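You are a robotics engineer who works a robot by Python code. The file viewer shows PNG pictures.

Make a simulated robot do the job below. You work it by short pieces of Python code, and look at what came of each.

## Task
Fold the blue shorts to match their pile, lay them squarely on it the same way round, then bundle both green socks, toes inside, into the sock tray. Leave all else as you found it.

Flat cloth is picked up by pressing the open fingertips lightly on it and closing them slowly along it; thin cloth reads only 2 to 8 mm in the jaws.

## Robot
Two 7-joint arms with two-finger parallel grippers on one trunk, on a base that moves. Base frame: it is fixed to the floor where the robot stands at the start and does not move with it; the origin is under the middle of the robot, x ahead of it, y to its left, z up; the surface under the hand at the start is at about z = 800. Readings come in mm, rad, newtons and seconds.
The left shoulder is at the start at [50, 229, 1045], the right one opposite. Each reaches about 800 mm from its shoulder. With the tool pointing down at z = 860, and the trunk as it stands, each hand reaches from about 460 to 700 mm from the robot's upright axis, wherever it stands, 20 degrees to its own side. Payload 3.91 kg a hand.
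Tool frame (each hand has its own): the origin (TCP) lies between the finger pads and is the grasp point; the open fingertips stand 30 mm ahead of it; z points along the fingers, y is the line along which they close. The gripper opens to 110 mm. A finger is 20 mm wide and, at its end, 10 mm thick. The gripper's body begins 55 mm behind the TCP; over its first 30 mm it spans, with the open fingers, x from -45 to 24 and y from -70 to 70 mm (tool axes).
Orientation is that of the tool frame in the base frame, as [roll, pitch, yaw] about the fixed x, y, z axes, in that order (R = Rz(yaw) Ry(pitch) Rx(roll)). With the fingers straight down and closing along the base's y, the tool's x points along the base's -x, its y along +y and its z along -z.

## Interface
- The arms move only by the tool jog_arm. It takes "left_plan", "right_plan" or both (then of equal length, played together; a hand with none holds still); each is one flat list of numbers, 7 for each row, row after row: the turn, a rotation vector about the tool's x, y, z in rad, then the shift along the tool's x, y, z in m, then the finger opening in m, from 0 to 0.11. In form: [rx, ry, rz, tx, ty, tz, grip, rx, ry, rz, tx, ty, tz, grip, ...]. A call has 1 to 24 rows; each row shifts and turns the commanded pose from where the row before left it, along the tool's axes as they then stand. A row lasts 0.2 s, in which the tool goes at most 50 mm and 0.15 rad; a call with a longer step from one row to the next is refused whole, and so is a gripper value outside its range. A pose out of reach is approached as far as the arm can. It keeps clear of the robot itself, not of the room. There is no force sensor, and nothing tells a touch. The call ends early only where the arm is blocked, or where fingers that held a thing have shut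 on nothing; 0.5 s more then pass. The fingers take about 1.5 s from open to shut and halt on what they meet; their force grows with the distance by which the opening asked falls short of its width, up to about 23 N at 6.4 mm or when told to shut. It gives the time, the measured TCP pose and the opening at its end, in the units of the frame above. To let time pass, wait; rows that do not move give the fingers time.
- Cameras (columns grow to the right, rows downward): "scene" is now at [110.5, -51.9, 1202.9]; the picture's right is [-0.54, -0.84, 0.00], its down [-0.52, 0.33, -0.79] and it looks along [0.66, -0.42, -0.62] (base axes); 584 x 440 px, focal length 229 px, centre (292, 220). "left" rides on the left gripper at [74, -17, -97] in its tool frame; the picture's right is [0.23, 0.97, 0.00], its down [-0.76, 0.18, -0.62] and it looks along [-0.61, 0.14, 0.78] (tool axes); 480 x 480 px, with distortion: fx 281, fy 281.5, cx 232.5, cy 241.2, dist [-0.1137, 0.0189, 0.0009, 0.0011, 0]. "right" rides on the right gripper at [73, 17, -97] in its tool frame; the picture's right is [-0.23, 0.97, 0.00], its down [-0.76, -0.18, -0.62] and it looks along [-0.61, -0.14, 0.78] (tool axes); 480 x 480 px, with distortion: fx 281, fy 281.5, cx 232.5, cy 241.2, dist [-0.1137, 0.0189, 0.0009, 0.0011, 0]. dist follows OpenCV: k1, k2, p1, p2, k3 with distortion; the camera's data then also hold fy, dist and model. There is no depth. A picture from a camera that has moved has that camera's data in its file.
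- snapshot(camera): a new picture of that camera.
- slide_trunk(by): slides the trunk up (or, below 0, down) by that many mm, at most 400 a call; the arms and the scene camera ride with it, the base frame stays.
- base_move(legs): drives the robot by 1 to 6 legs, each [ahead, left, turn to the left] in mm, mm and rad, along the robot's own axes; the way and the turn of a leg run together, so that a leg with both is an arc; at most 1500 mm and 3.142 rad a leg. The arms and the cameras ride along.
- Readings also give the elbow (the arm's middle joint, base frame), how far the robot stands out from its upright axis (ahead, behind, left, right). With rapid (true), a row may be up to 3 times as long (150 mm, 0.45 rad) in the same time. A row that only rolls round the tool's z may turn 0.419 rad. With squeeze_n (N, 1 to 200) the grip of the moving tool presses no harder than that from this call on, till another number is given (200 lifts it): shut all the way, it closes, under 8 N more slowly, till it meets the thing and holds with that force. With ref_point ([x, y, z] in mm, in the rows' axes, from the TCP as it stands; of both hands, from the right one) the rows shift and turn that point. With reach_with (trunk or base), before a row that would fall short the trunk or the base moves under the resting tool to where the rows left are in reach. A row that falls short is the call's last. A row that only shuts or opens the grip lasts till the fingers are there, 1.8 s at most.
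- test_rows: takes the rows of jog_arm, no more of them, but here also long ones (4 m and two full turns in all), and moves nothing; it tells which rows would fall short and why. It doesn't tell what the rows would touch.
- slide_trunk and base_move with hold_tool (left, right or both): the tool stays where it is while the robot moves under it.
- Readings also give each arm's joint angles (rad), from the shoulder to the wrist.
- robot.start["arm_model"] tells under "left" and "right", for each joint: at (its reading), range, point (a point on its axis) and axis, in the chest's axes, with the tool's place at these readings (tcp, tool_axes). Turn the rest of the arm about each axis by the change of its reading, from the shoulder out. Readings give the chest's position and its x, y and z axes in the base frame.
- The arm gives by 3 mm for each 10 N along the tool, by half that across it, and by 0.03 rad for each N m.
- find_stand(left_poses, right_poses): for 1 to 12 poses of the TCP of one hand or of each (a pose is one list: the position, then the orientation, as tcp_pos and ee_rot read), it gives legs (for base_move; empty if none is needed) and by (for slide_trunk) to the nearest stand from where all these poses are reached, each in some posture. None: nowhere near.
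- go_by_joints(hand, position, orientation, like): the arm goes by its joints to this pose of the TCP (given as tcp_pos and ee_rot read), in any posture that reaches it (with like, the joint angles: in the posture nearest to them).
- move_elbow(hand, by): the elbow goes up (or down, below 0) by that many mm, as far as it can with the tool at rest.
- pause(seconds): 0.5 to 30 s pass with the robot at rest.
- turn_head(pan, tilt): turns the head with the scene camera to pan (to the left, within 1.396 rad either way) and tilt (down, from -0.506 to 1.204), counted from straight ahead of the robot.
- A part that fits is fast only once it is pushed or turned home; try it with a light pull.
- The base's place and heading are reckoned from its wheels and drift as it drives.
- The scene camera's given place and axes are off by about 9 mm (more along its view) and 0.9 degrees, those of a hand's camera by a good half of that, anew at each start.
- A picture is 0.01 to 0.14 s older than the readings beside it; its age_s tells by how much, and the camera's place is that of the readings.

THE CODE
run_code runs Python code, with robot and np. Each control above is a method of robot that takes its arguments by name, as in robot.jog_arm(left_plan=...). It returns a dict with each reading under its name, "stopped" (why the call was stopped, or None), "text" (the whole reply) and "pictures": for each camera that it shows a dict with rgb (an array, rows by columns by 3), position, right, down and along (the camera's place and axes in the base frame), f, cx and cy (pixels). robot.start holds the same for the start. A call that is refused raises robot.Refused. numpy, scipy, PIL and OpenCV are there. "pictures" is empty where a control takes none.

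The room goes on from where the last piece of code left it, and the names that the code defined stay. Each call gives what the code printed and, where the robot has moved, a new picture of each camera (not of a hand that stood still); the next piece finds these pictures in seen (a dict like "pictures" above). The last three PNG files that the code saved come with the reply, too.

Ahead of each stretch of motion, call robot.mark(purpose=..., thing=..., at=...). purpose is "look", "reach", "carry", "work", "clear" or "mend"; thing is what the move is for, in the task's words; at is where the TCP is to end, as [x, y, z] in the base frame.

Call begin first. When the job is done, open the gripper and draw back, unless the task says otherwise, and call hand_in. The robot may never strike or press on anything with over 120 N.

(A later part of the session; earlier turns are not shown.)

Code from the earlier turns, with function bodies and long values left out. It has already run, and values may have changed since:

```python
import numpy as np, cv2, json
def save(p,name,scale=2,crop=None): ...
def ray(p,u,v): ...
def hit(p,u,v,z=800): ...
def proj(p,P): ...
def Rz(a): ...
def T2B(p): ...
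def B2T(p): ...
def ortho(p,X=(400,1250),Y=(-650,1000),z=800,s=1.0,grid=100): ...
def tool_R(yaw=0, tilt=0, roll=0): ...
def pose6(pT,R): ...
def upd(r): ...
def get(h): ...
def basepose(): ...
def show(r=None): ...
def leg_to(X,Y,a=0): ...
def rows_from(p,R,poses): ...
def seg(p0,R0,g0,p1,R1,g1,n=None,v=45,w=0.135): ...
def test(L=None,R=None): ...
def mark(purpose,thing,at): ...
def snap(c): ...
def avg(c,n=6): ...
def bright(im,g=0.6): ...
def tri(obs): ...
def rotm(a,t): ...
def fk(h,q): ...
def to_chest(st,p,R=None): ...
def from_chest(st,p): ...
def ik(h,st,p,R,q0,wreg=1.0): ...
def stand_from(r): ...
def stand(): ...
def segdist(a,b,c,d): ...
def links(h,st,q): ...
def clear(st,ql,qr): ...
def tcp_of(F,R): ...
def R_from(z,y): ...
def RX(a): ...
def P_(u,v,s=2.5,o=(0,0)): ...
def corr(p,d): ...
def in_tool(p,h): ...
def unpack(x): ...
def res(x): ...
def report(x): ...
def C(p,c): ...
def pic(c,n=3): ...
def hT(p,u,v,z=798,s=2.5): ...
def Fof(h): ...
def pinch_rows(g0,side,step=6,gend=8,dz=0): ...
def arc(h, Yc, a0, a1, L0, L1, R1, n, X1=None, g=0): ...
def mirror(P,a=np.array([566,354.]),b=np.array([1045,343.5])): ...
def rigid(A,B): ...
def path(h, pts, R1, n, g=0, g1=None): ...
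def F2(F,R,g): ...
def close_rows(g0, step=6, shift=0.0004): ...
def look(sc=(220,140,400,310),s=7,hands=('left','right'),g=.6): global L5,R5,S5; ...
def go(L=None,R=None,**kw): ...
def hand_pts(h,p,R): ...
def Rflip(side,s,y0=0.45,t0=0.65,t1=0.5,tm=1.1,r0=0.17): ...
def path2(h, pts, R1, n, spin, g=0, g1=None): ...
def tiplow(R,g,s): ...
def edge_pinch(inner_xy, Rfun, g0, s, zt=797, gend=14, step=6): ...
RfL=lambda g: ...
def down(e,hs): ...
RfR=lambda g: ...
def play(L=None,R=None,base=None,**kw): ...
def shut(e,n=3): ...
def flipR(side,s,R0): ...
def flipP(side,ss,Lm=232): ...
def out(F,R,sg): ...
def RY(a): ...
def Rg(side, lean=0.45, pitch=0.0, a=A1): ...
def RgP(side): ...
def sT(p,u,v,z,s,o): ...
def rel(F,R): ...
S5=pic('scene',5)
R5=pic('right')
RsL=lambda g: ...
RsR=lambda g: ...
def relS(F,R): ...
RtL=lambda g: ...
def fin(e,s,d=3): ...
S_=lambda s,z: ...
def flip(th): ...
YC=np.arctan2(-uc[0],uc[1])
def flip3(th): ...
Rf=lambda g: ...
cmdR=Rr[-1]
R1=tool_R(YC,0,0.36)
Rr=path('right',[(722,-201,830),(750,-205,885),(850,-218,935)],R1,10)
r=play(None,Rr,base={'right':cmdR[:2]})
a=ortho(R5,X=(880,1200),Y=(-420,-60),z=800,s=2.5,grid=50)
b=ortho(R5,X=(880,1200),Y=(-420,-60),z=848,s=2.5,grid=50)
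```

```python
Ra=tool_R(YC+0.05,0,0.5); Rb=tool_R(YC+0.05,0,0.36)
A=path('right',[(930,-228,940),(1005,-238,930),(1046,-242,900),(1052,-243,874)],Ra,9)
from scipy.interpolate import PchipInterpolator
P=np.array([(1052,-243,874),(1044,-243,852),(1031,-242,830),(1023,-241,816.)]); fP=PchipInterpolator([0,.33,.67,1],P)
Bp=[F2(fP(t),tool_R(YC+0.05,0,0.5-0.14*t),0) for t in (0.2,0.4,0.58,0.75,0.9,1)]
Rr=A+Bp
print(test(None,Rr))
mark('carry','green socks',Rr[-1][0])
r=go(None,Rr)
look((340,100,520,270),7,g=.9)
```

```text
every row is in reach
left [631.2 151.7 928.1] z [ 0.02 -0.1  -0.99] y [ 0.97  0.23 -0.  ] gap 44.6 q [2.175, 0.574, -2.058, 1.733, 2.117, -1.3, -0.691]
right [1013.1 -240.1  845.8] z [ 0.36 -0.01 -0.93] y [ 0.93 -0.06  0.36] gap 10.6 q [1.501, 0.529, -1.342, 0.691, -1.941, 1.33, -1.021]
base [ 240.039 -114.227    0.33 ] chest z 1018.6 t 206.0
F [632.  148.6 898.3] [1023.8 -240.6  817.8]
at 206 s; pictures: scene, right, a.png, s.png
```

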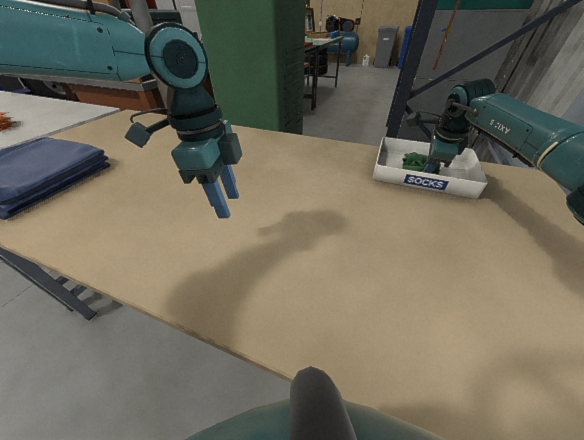

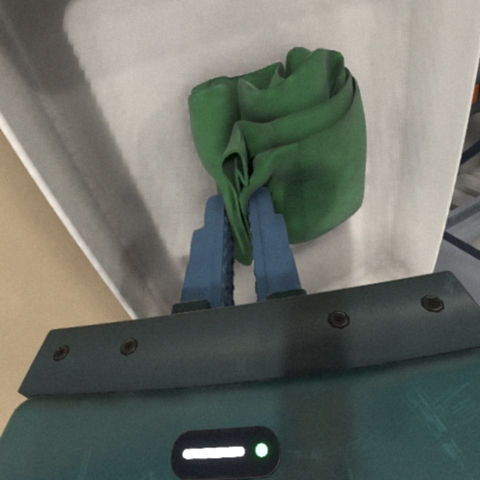

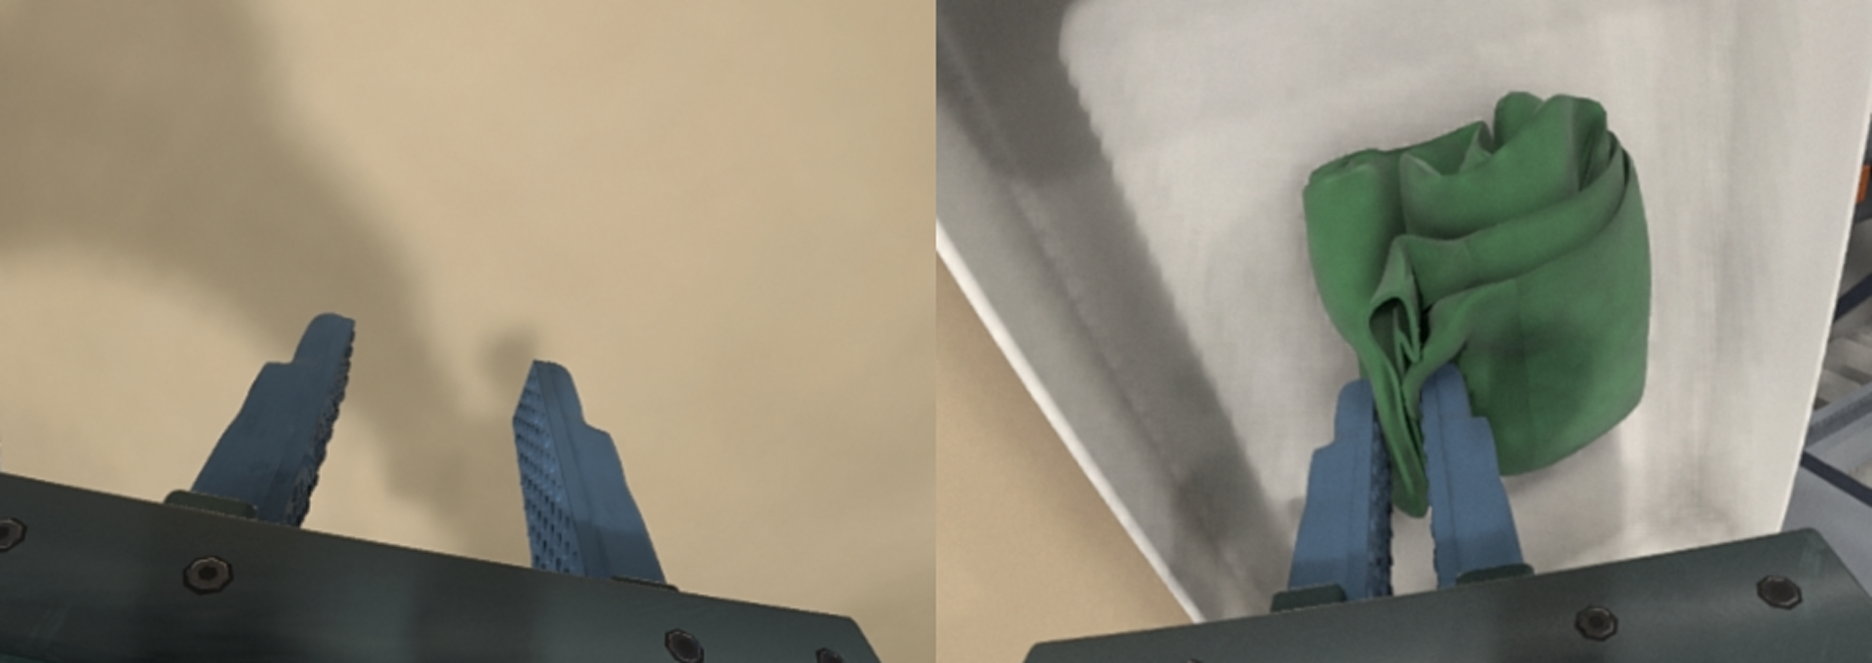

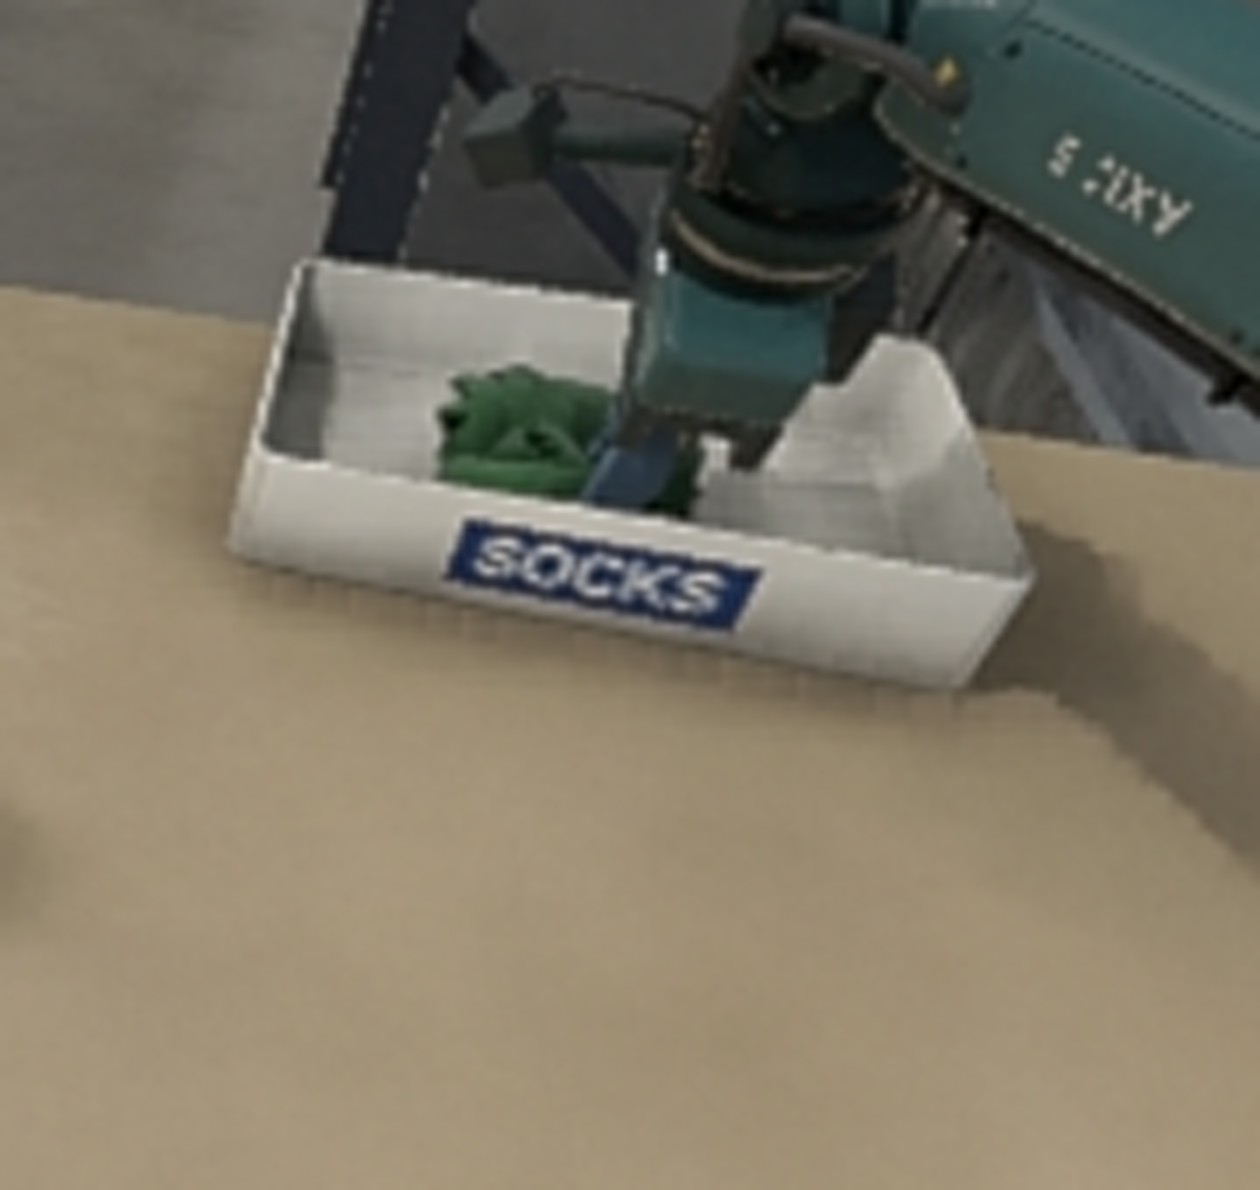

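```python
p,R=get('right'); F0=Fof('right')
Rr=[F2(F0,R,18),F2(F0+[0,0,.5],R,25),F2(F0+[0,0,1],R,27)]+[F2(F0-R[:,2]*d+[0,0,1+d*0.1],R,27 if d<50 else 40) for d in (8,20,36,58,82)]
mark('clear','green socks',Rr[-1][0])
r=go(None,Rr)
look((340,100,520,270),7,g=.9)
save(bright(R5['rgb'],.8),'b.png',5,(150,20,400,240))
```

```text
left [631.6 151.7 928. ] z [ 0.02 -0.1  -0.99] y [ 0.97  0.23 -0.  ] gap 44.6 q [2.175, 0.574, -2.058, 1.733, 2.119, -1.3, -0.691]
right [ 983.5 -240.   931. ] z [ 0.36 -0.02 -0.93] y [ 0.93 -0.06  0.36] gap 40.2 q [1.627, 0.627, -1.328, 0.916, -1.923, 1.522, -0.925]
base [ 240.039 -114.227    0.33 ] chest z 1018.5 t 208.8
F [632.3 148.6 898.2] [ 994.2 -240.5  903. ]
at 209 s; pictures: scene, right, a.png, s.png, b.png
```

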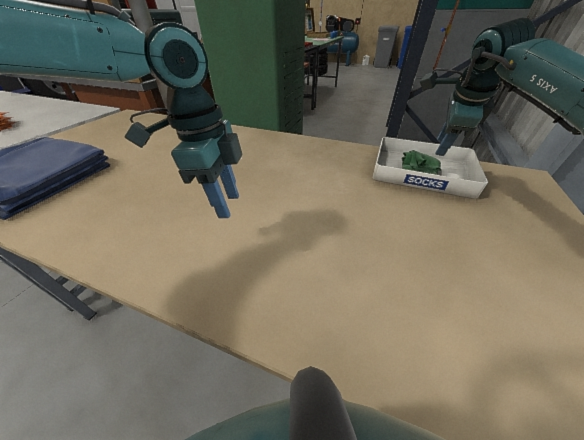

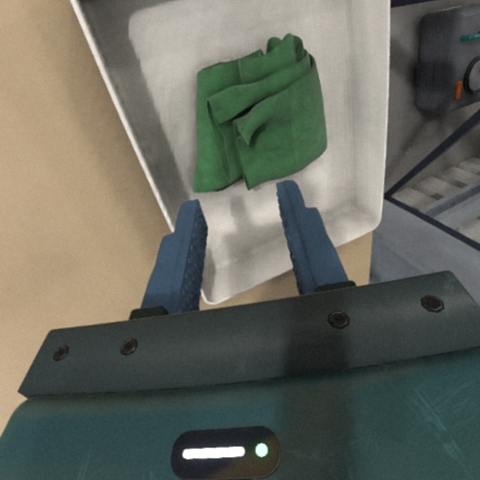

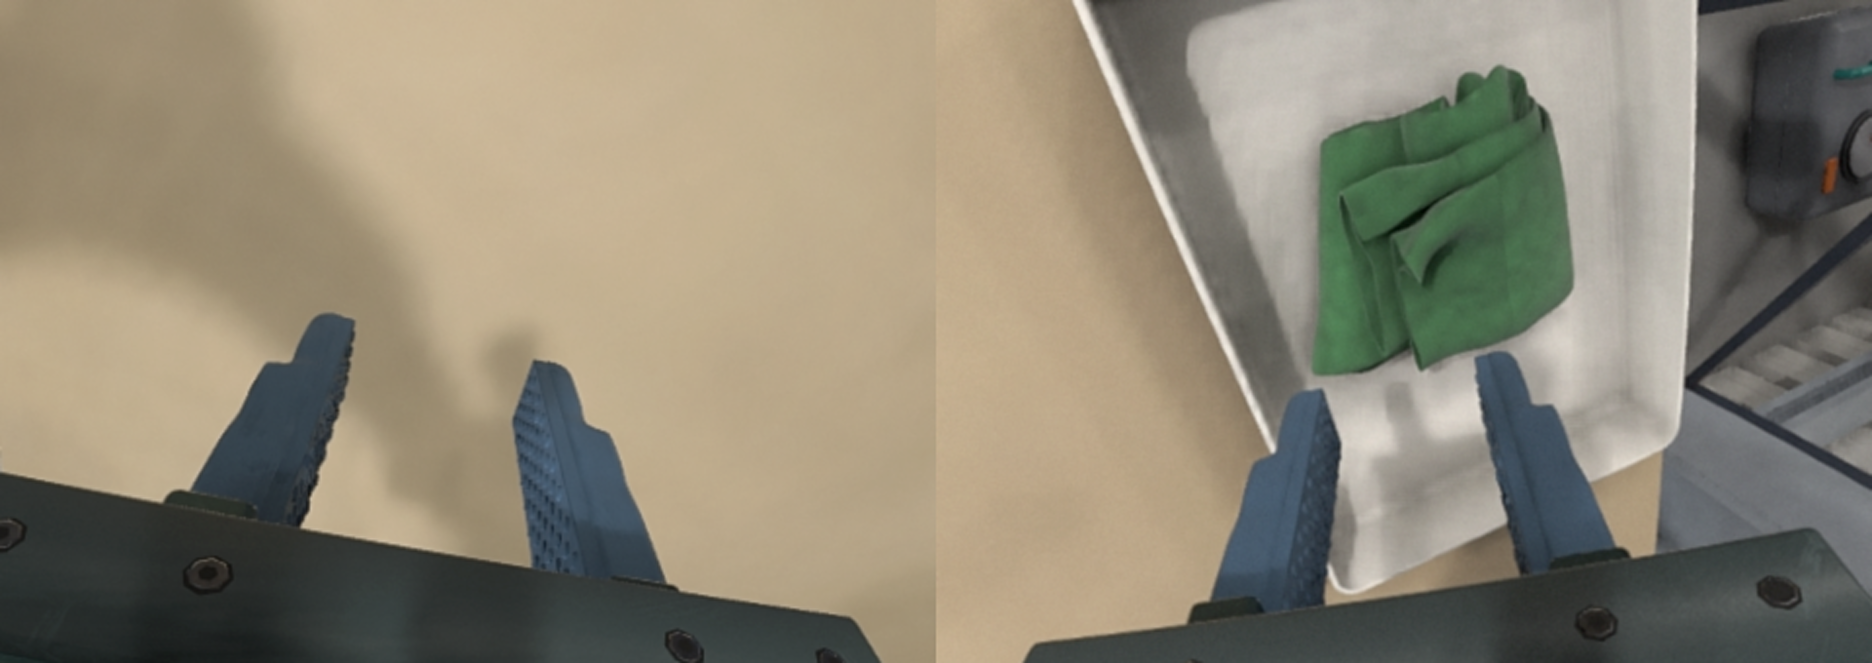

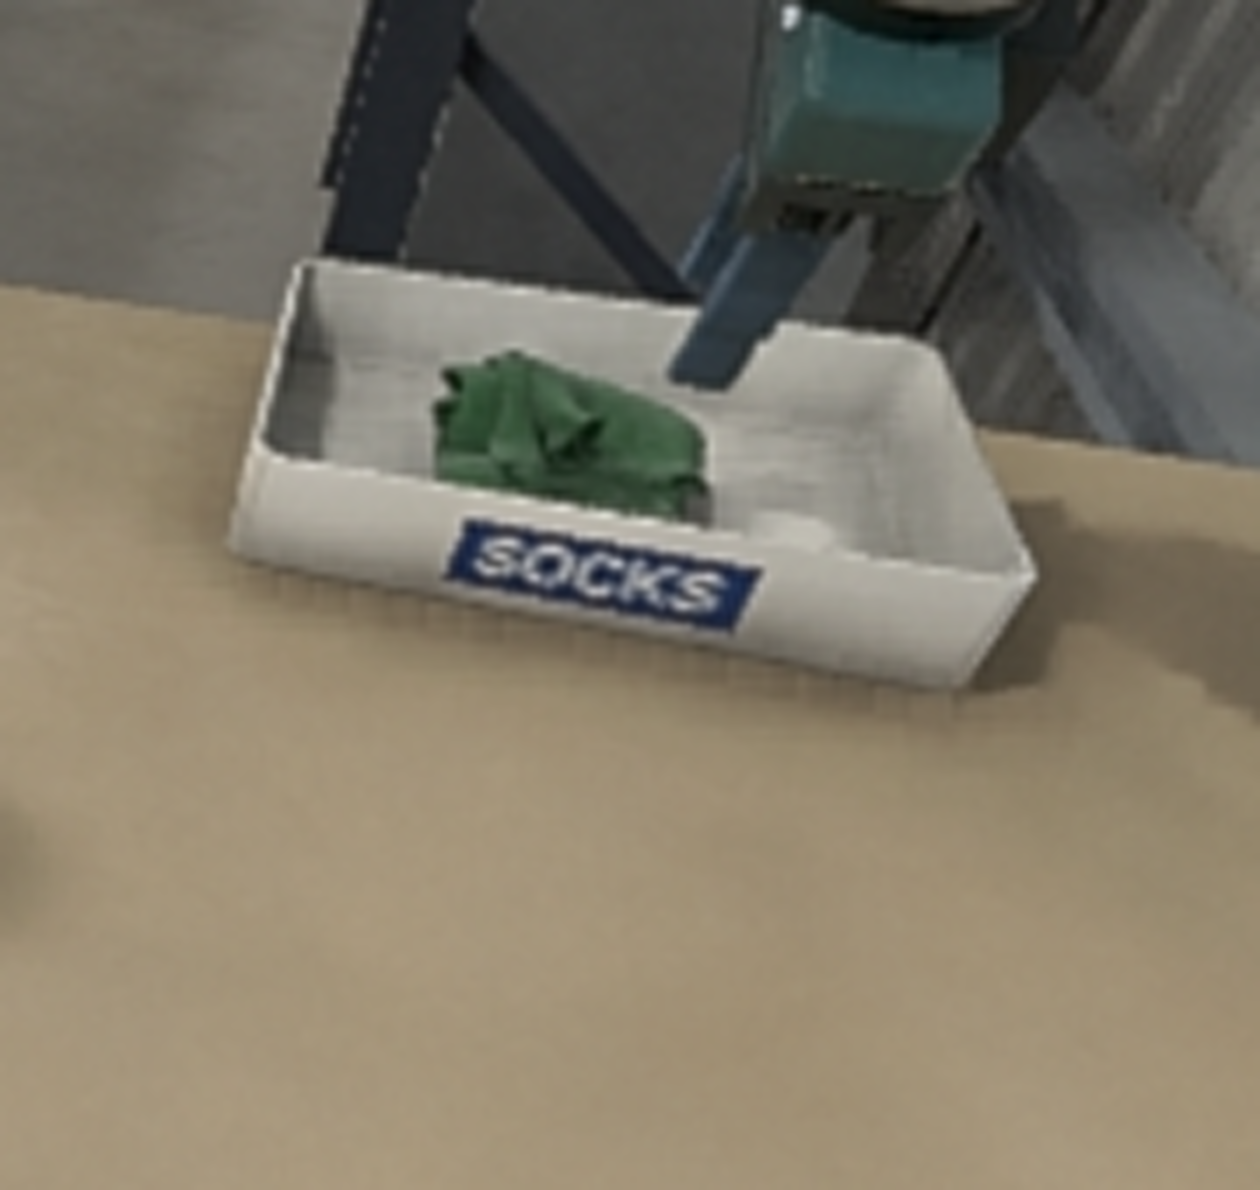

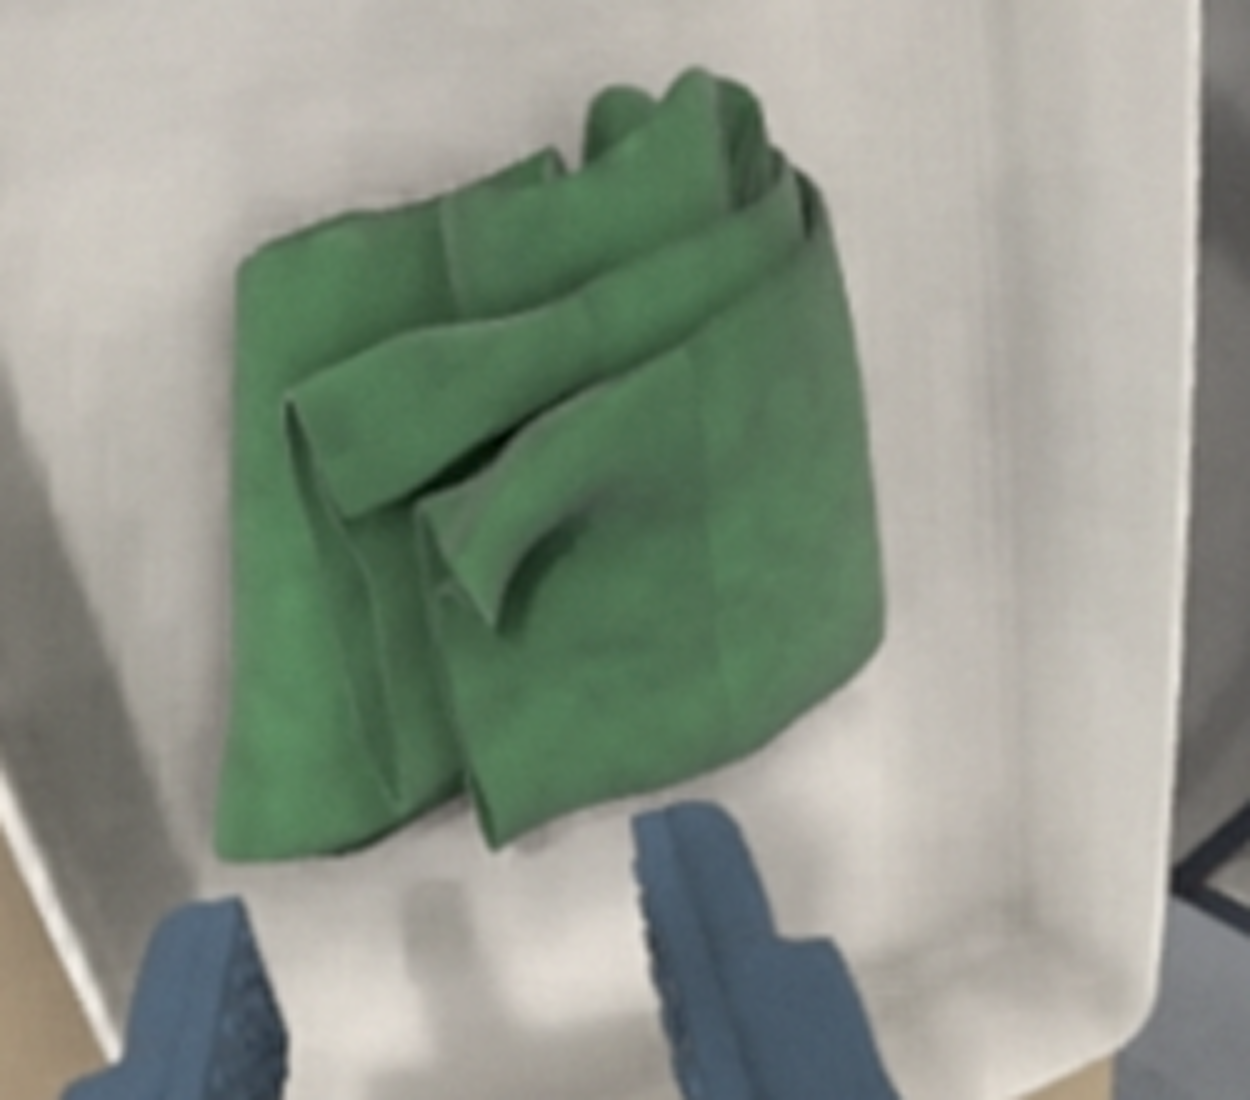

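```python
a=ortho(R5,X=(930,1170),Y=(-380,-90),z=815,s=3.5,grid=50)
save(bright(a,.9),'a.png',1)
rgb=a.astype(int); a0=ortho(R5,X=(930,1170),Y=(-380,-90),z=815,s=3.5,grid=0).astype(int)
m=((a0[...,1]-a0[...,0]>15)&(a0[...,1]-a0[...,2]>12)).astype(np.uint8)
cs,_=cv2.findContours(m,cv2.RETR_EXTERNAL,cv2.CHAIN_APPROX_SIMPLE); c=max(cs,key=cv2.contourArea)
print(np.array(cv2.minAreaRect(c)[1])/3.5, 2*cv2.minEnclosingCircle(c)[1]/3.5)
save(bright(S5['rgb'],.7),'s.png',7,(0,110,150,240))
```

```text
[109.6789638  129.37291609] 144.7687029157366
at 209 s; pictures: a.png, s.png
```

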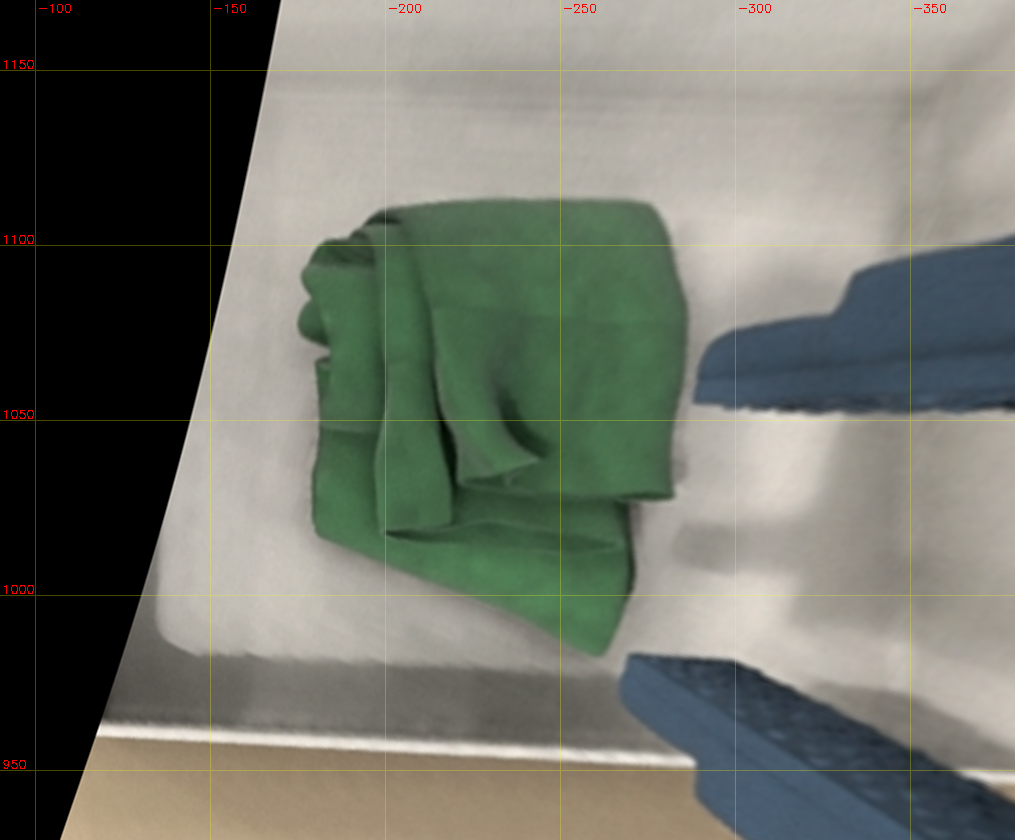

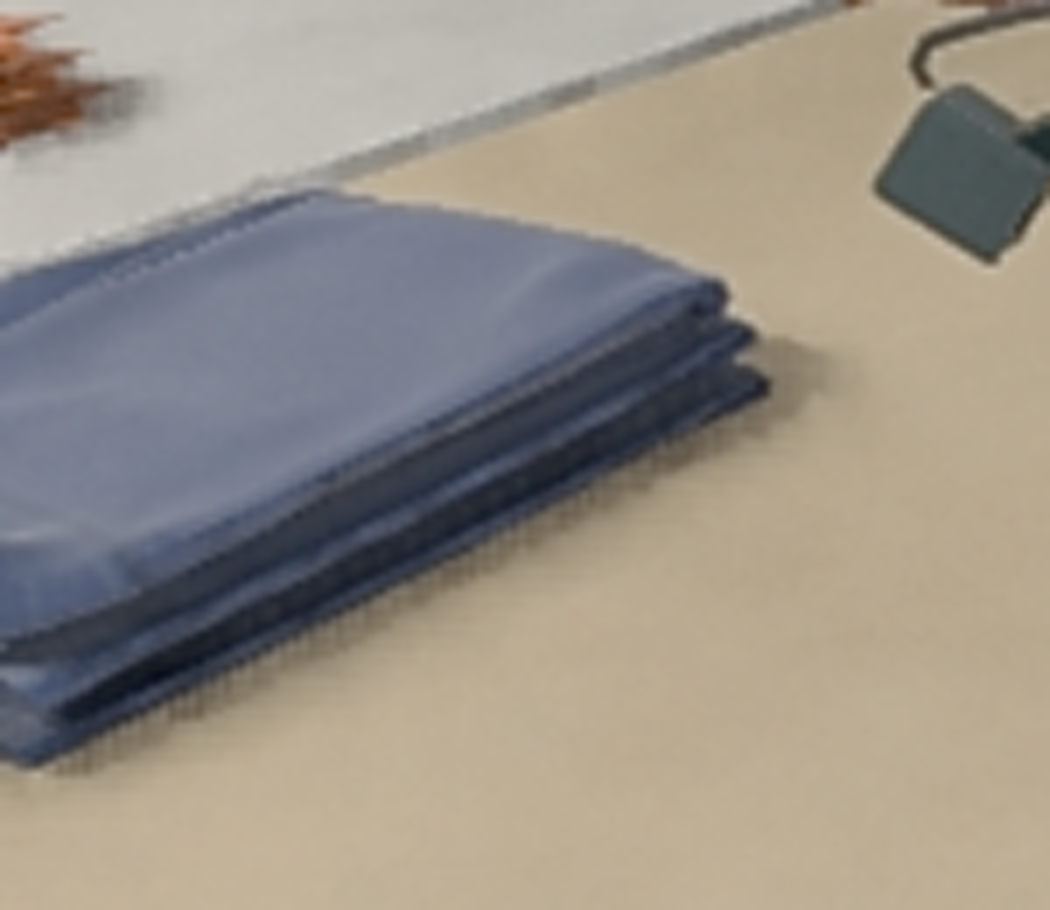

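```python
R1=tool_R(YC+0.05,0,0.25)
Rr=path('right',[(950,-250,930),(860,-275,945)],R1,5,g=40,g1=70)
mark('clear','green socks',Rr[-1][0])
r=go(None,Rr)
look((340,100,520,270),7,g=.9)
```

```text
left [631.5 151.8 927.9] z [ 0.02 -0.1  -0.99] y [ 0.97  0.23 -0.  ] gap 44.6 q [2.175, 0.574, -2.058, 1.733, 2.119, -1.3, -0.691]
right [ 853.2 -274.6  974.7] z [ 0.25 -0.01 -0.97] y [ 0.97 -0.04  0.25] gap 70.1 q [1.66, 0.956, -1.248, 1.538, -1.744, 1.819, -0.67]
base [ 240.039 -114.227    0.33 ] chest z 1018.6 t 210.6
F [632.2 148.7 898.1] [ 860.6 -275.   945.6]
at 211 s; pictures: scene, right, a.png, s.png
```

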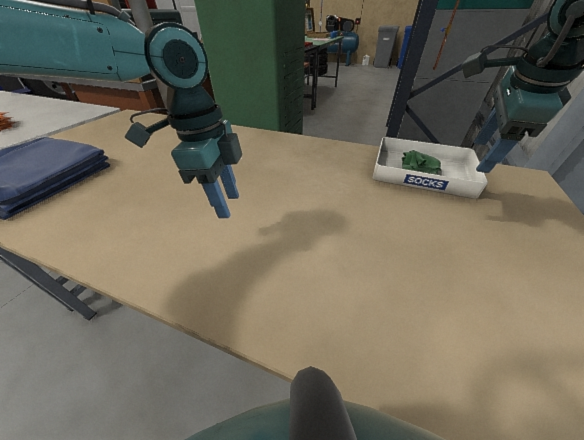

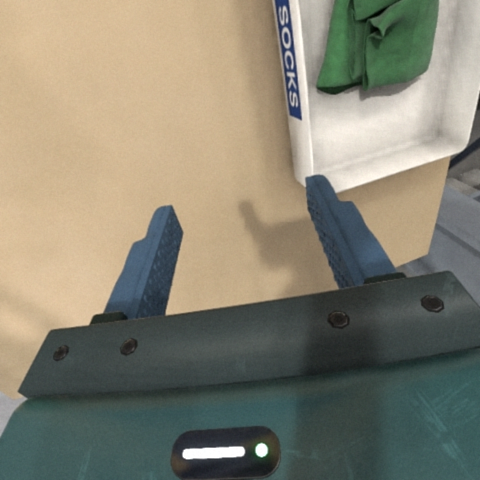

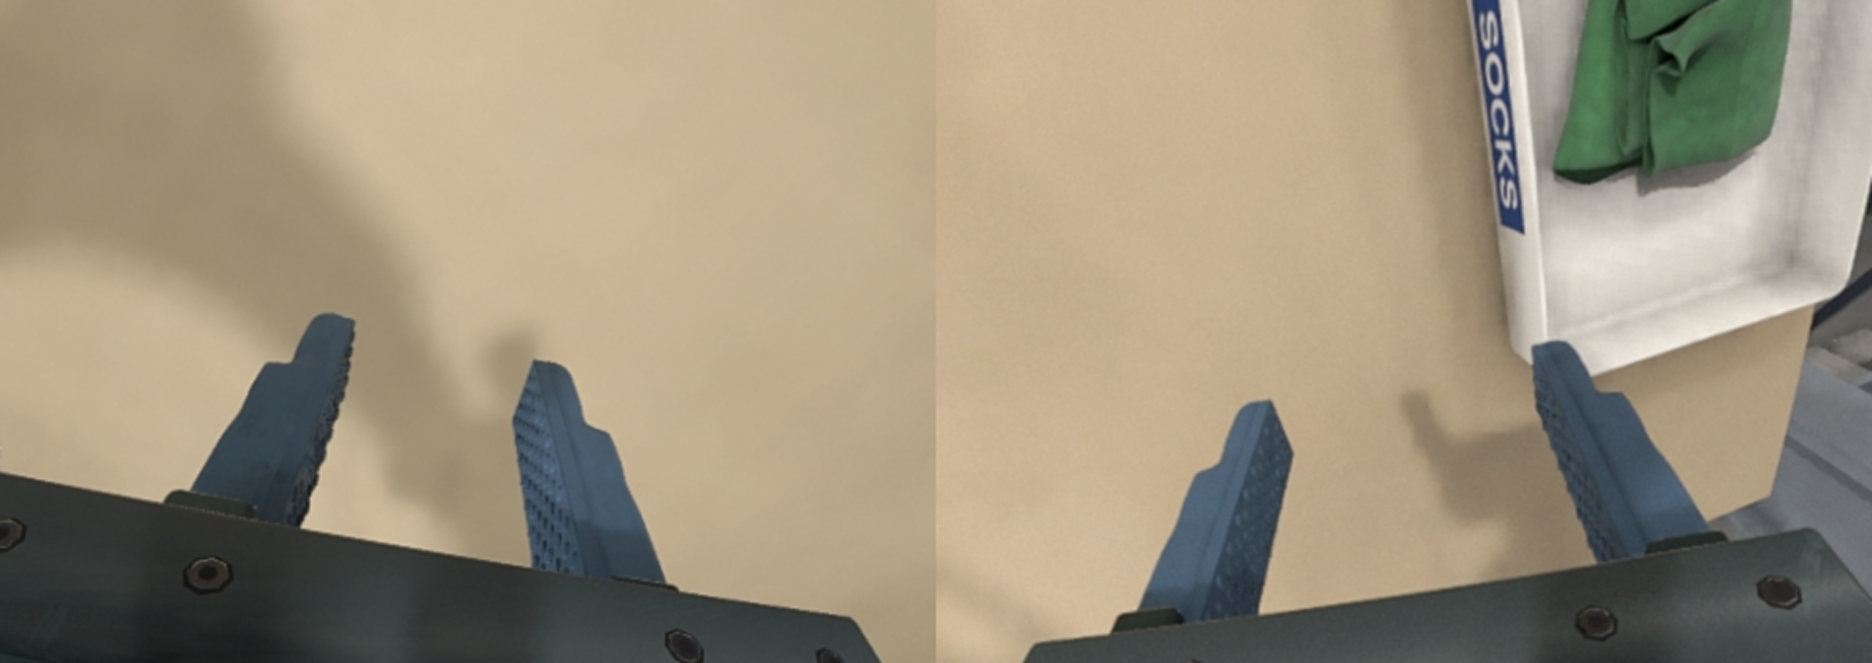

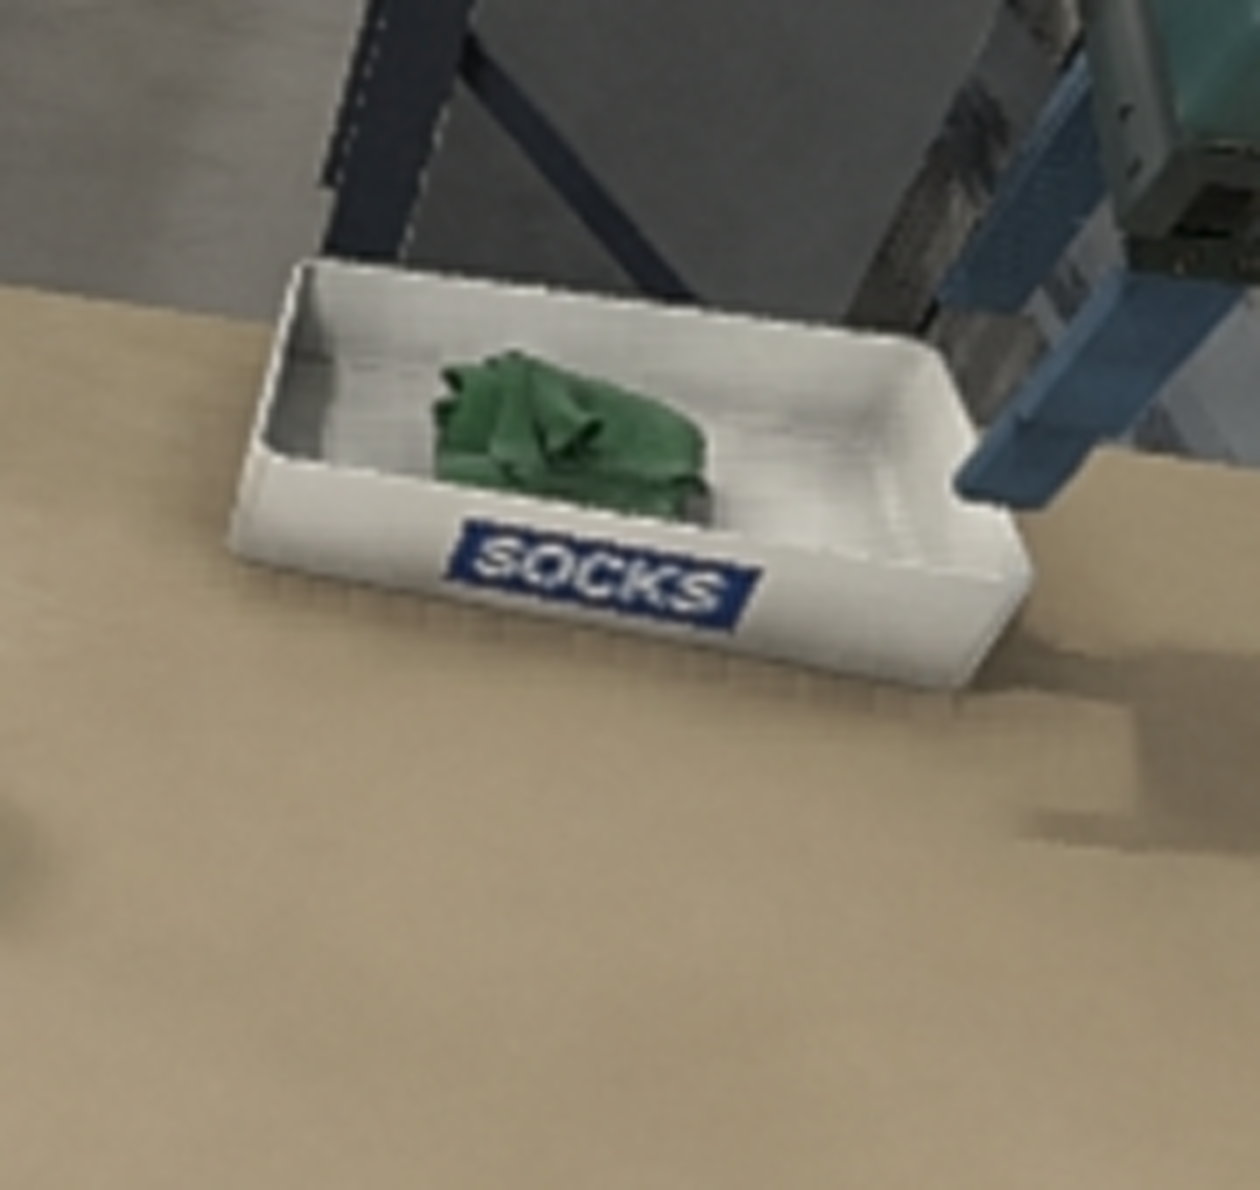

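Request:
hand_in()

```text
Handed in.
```

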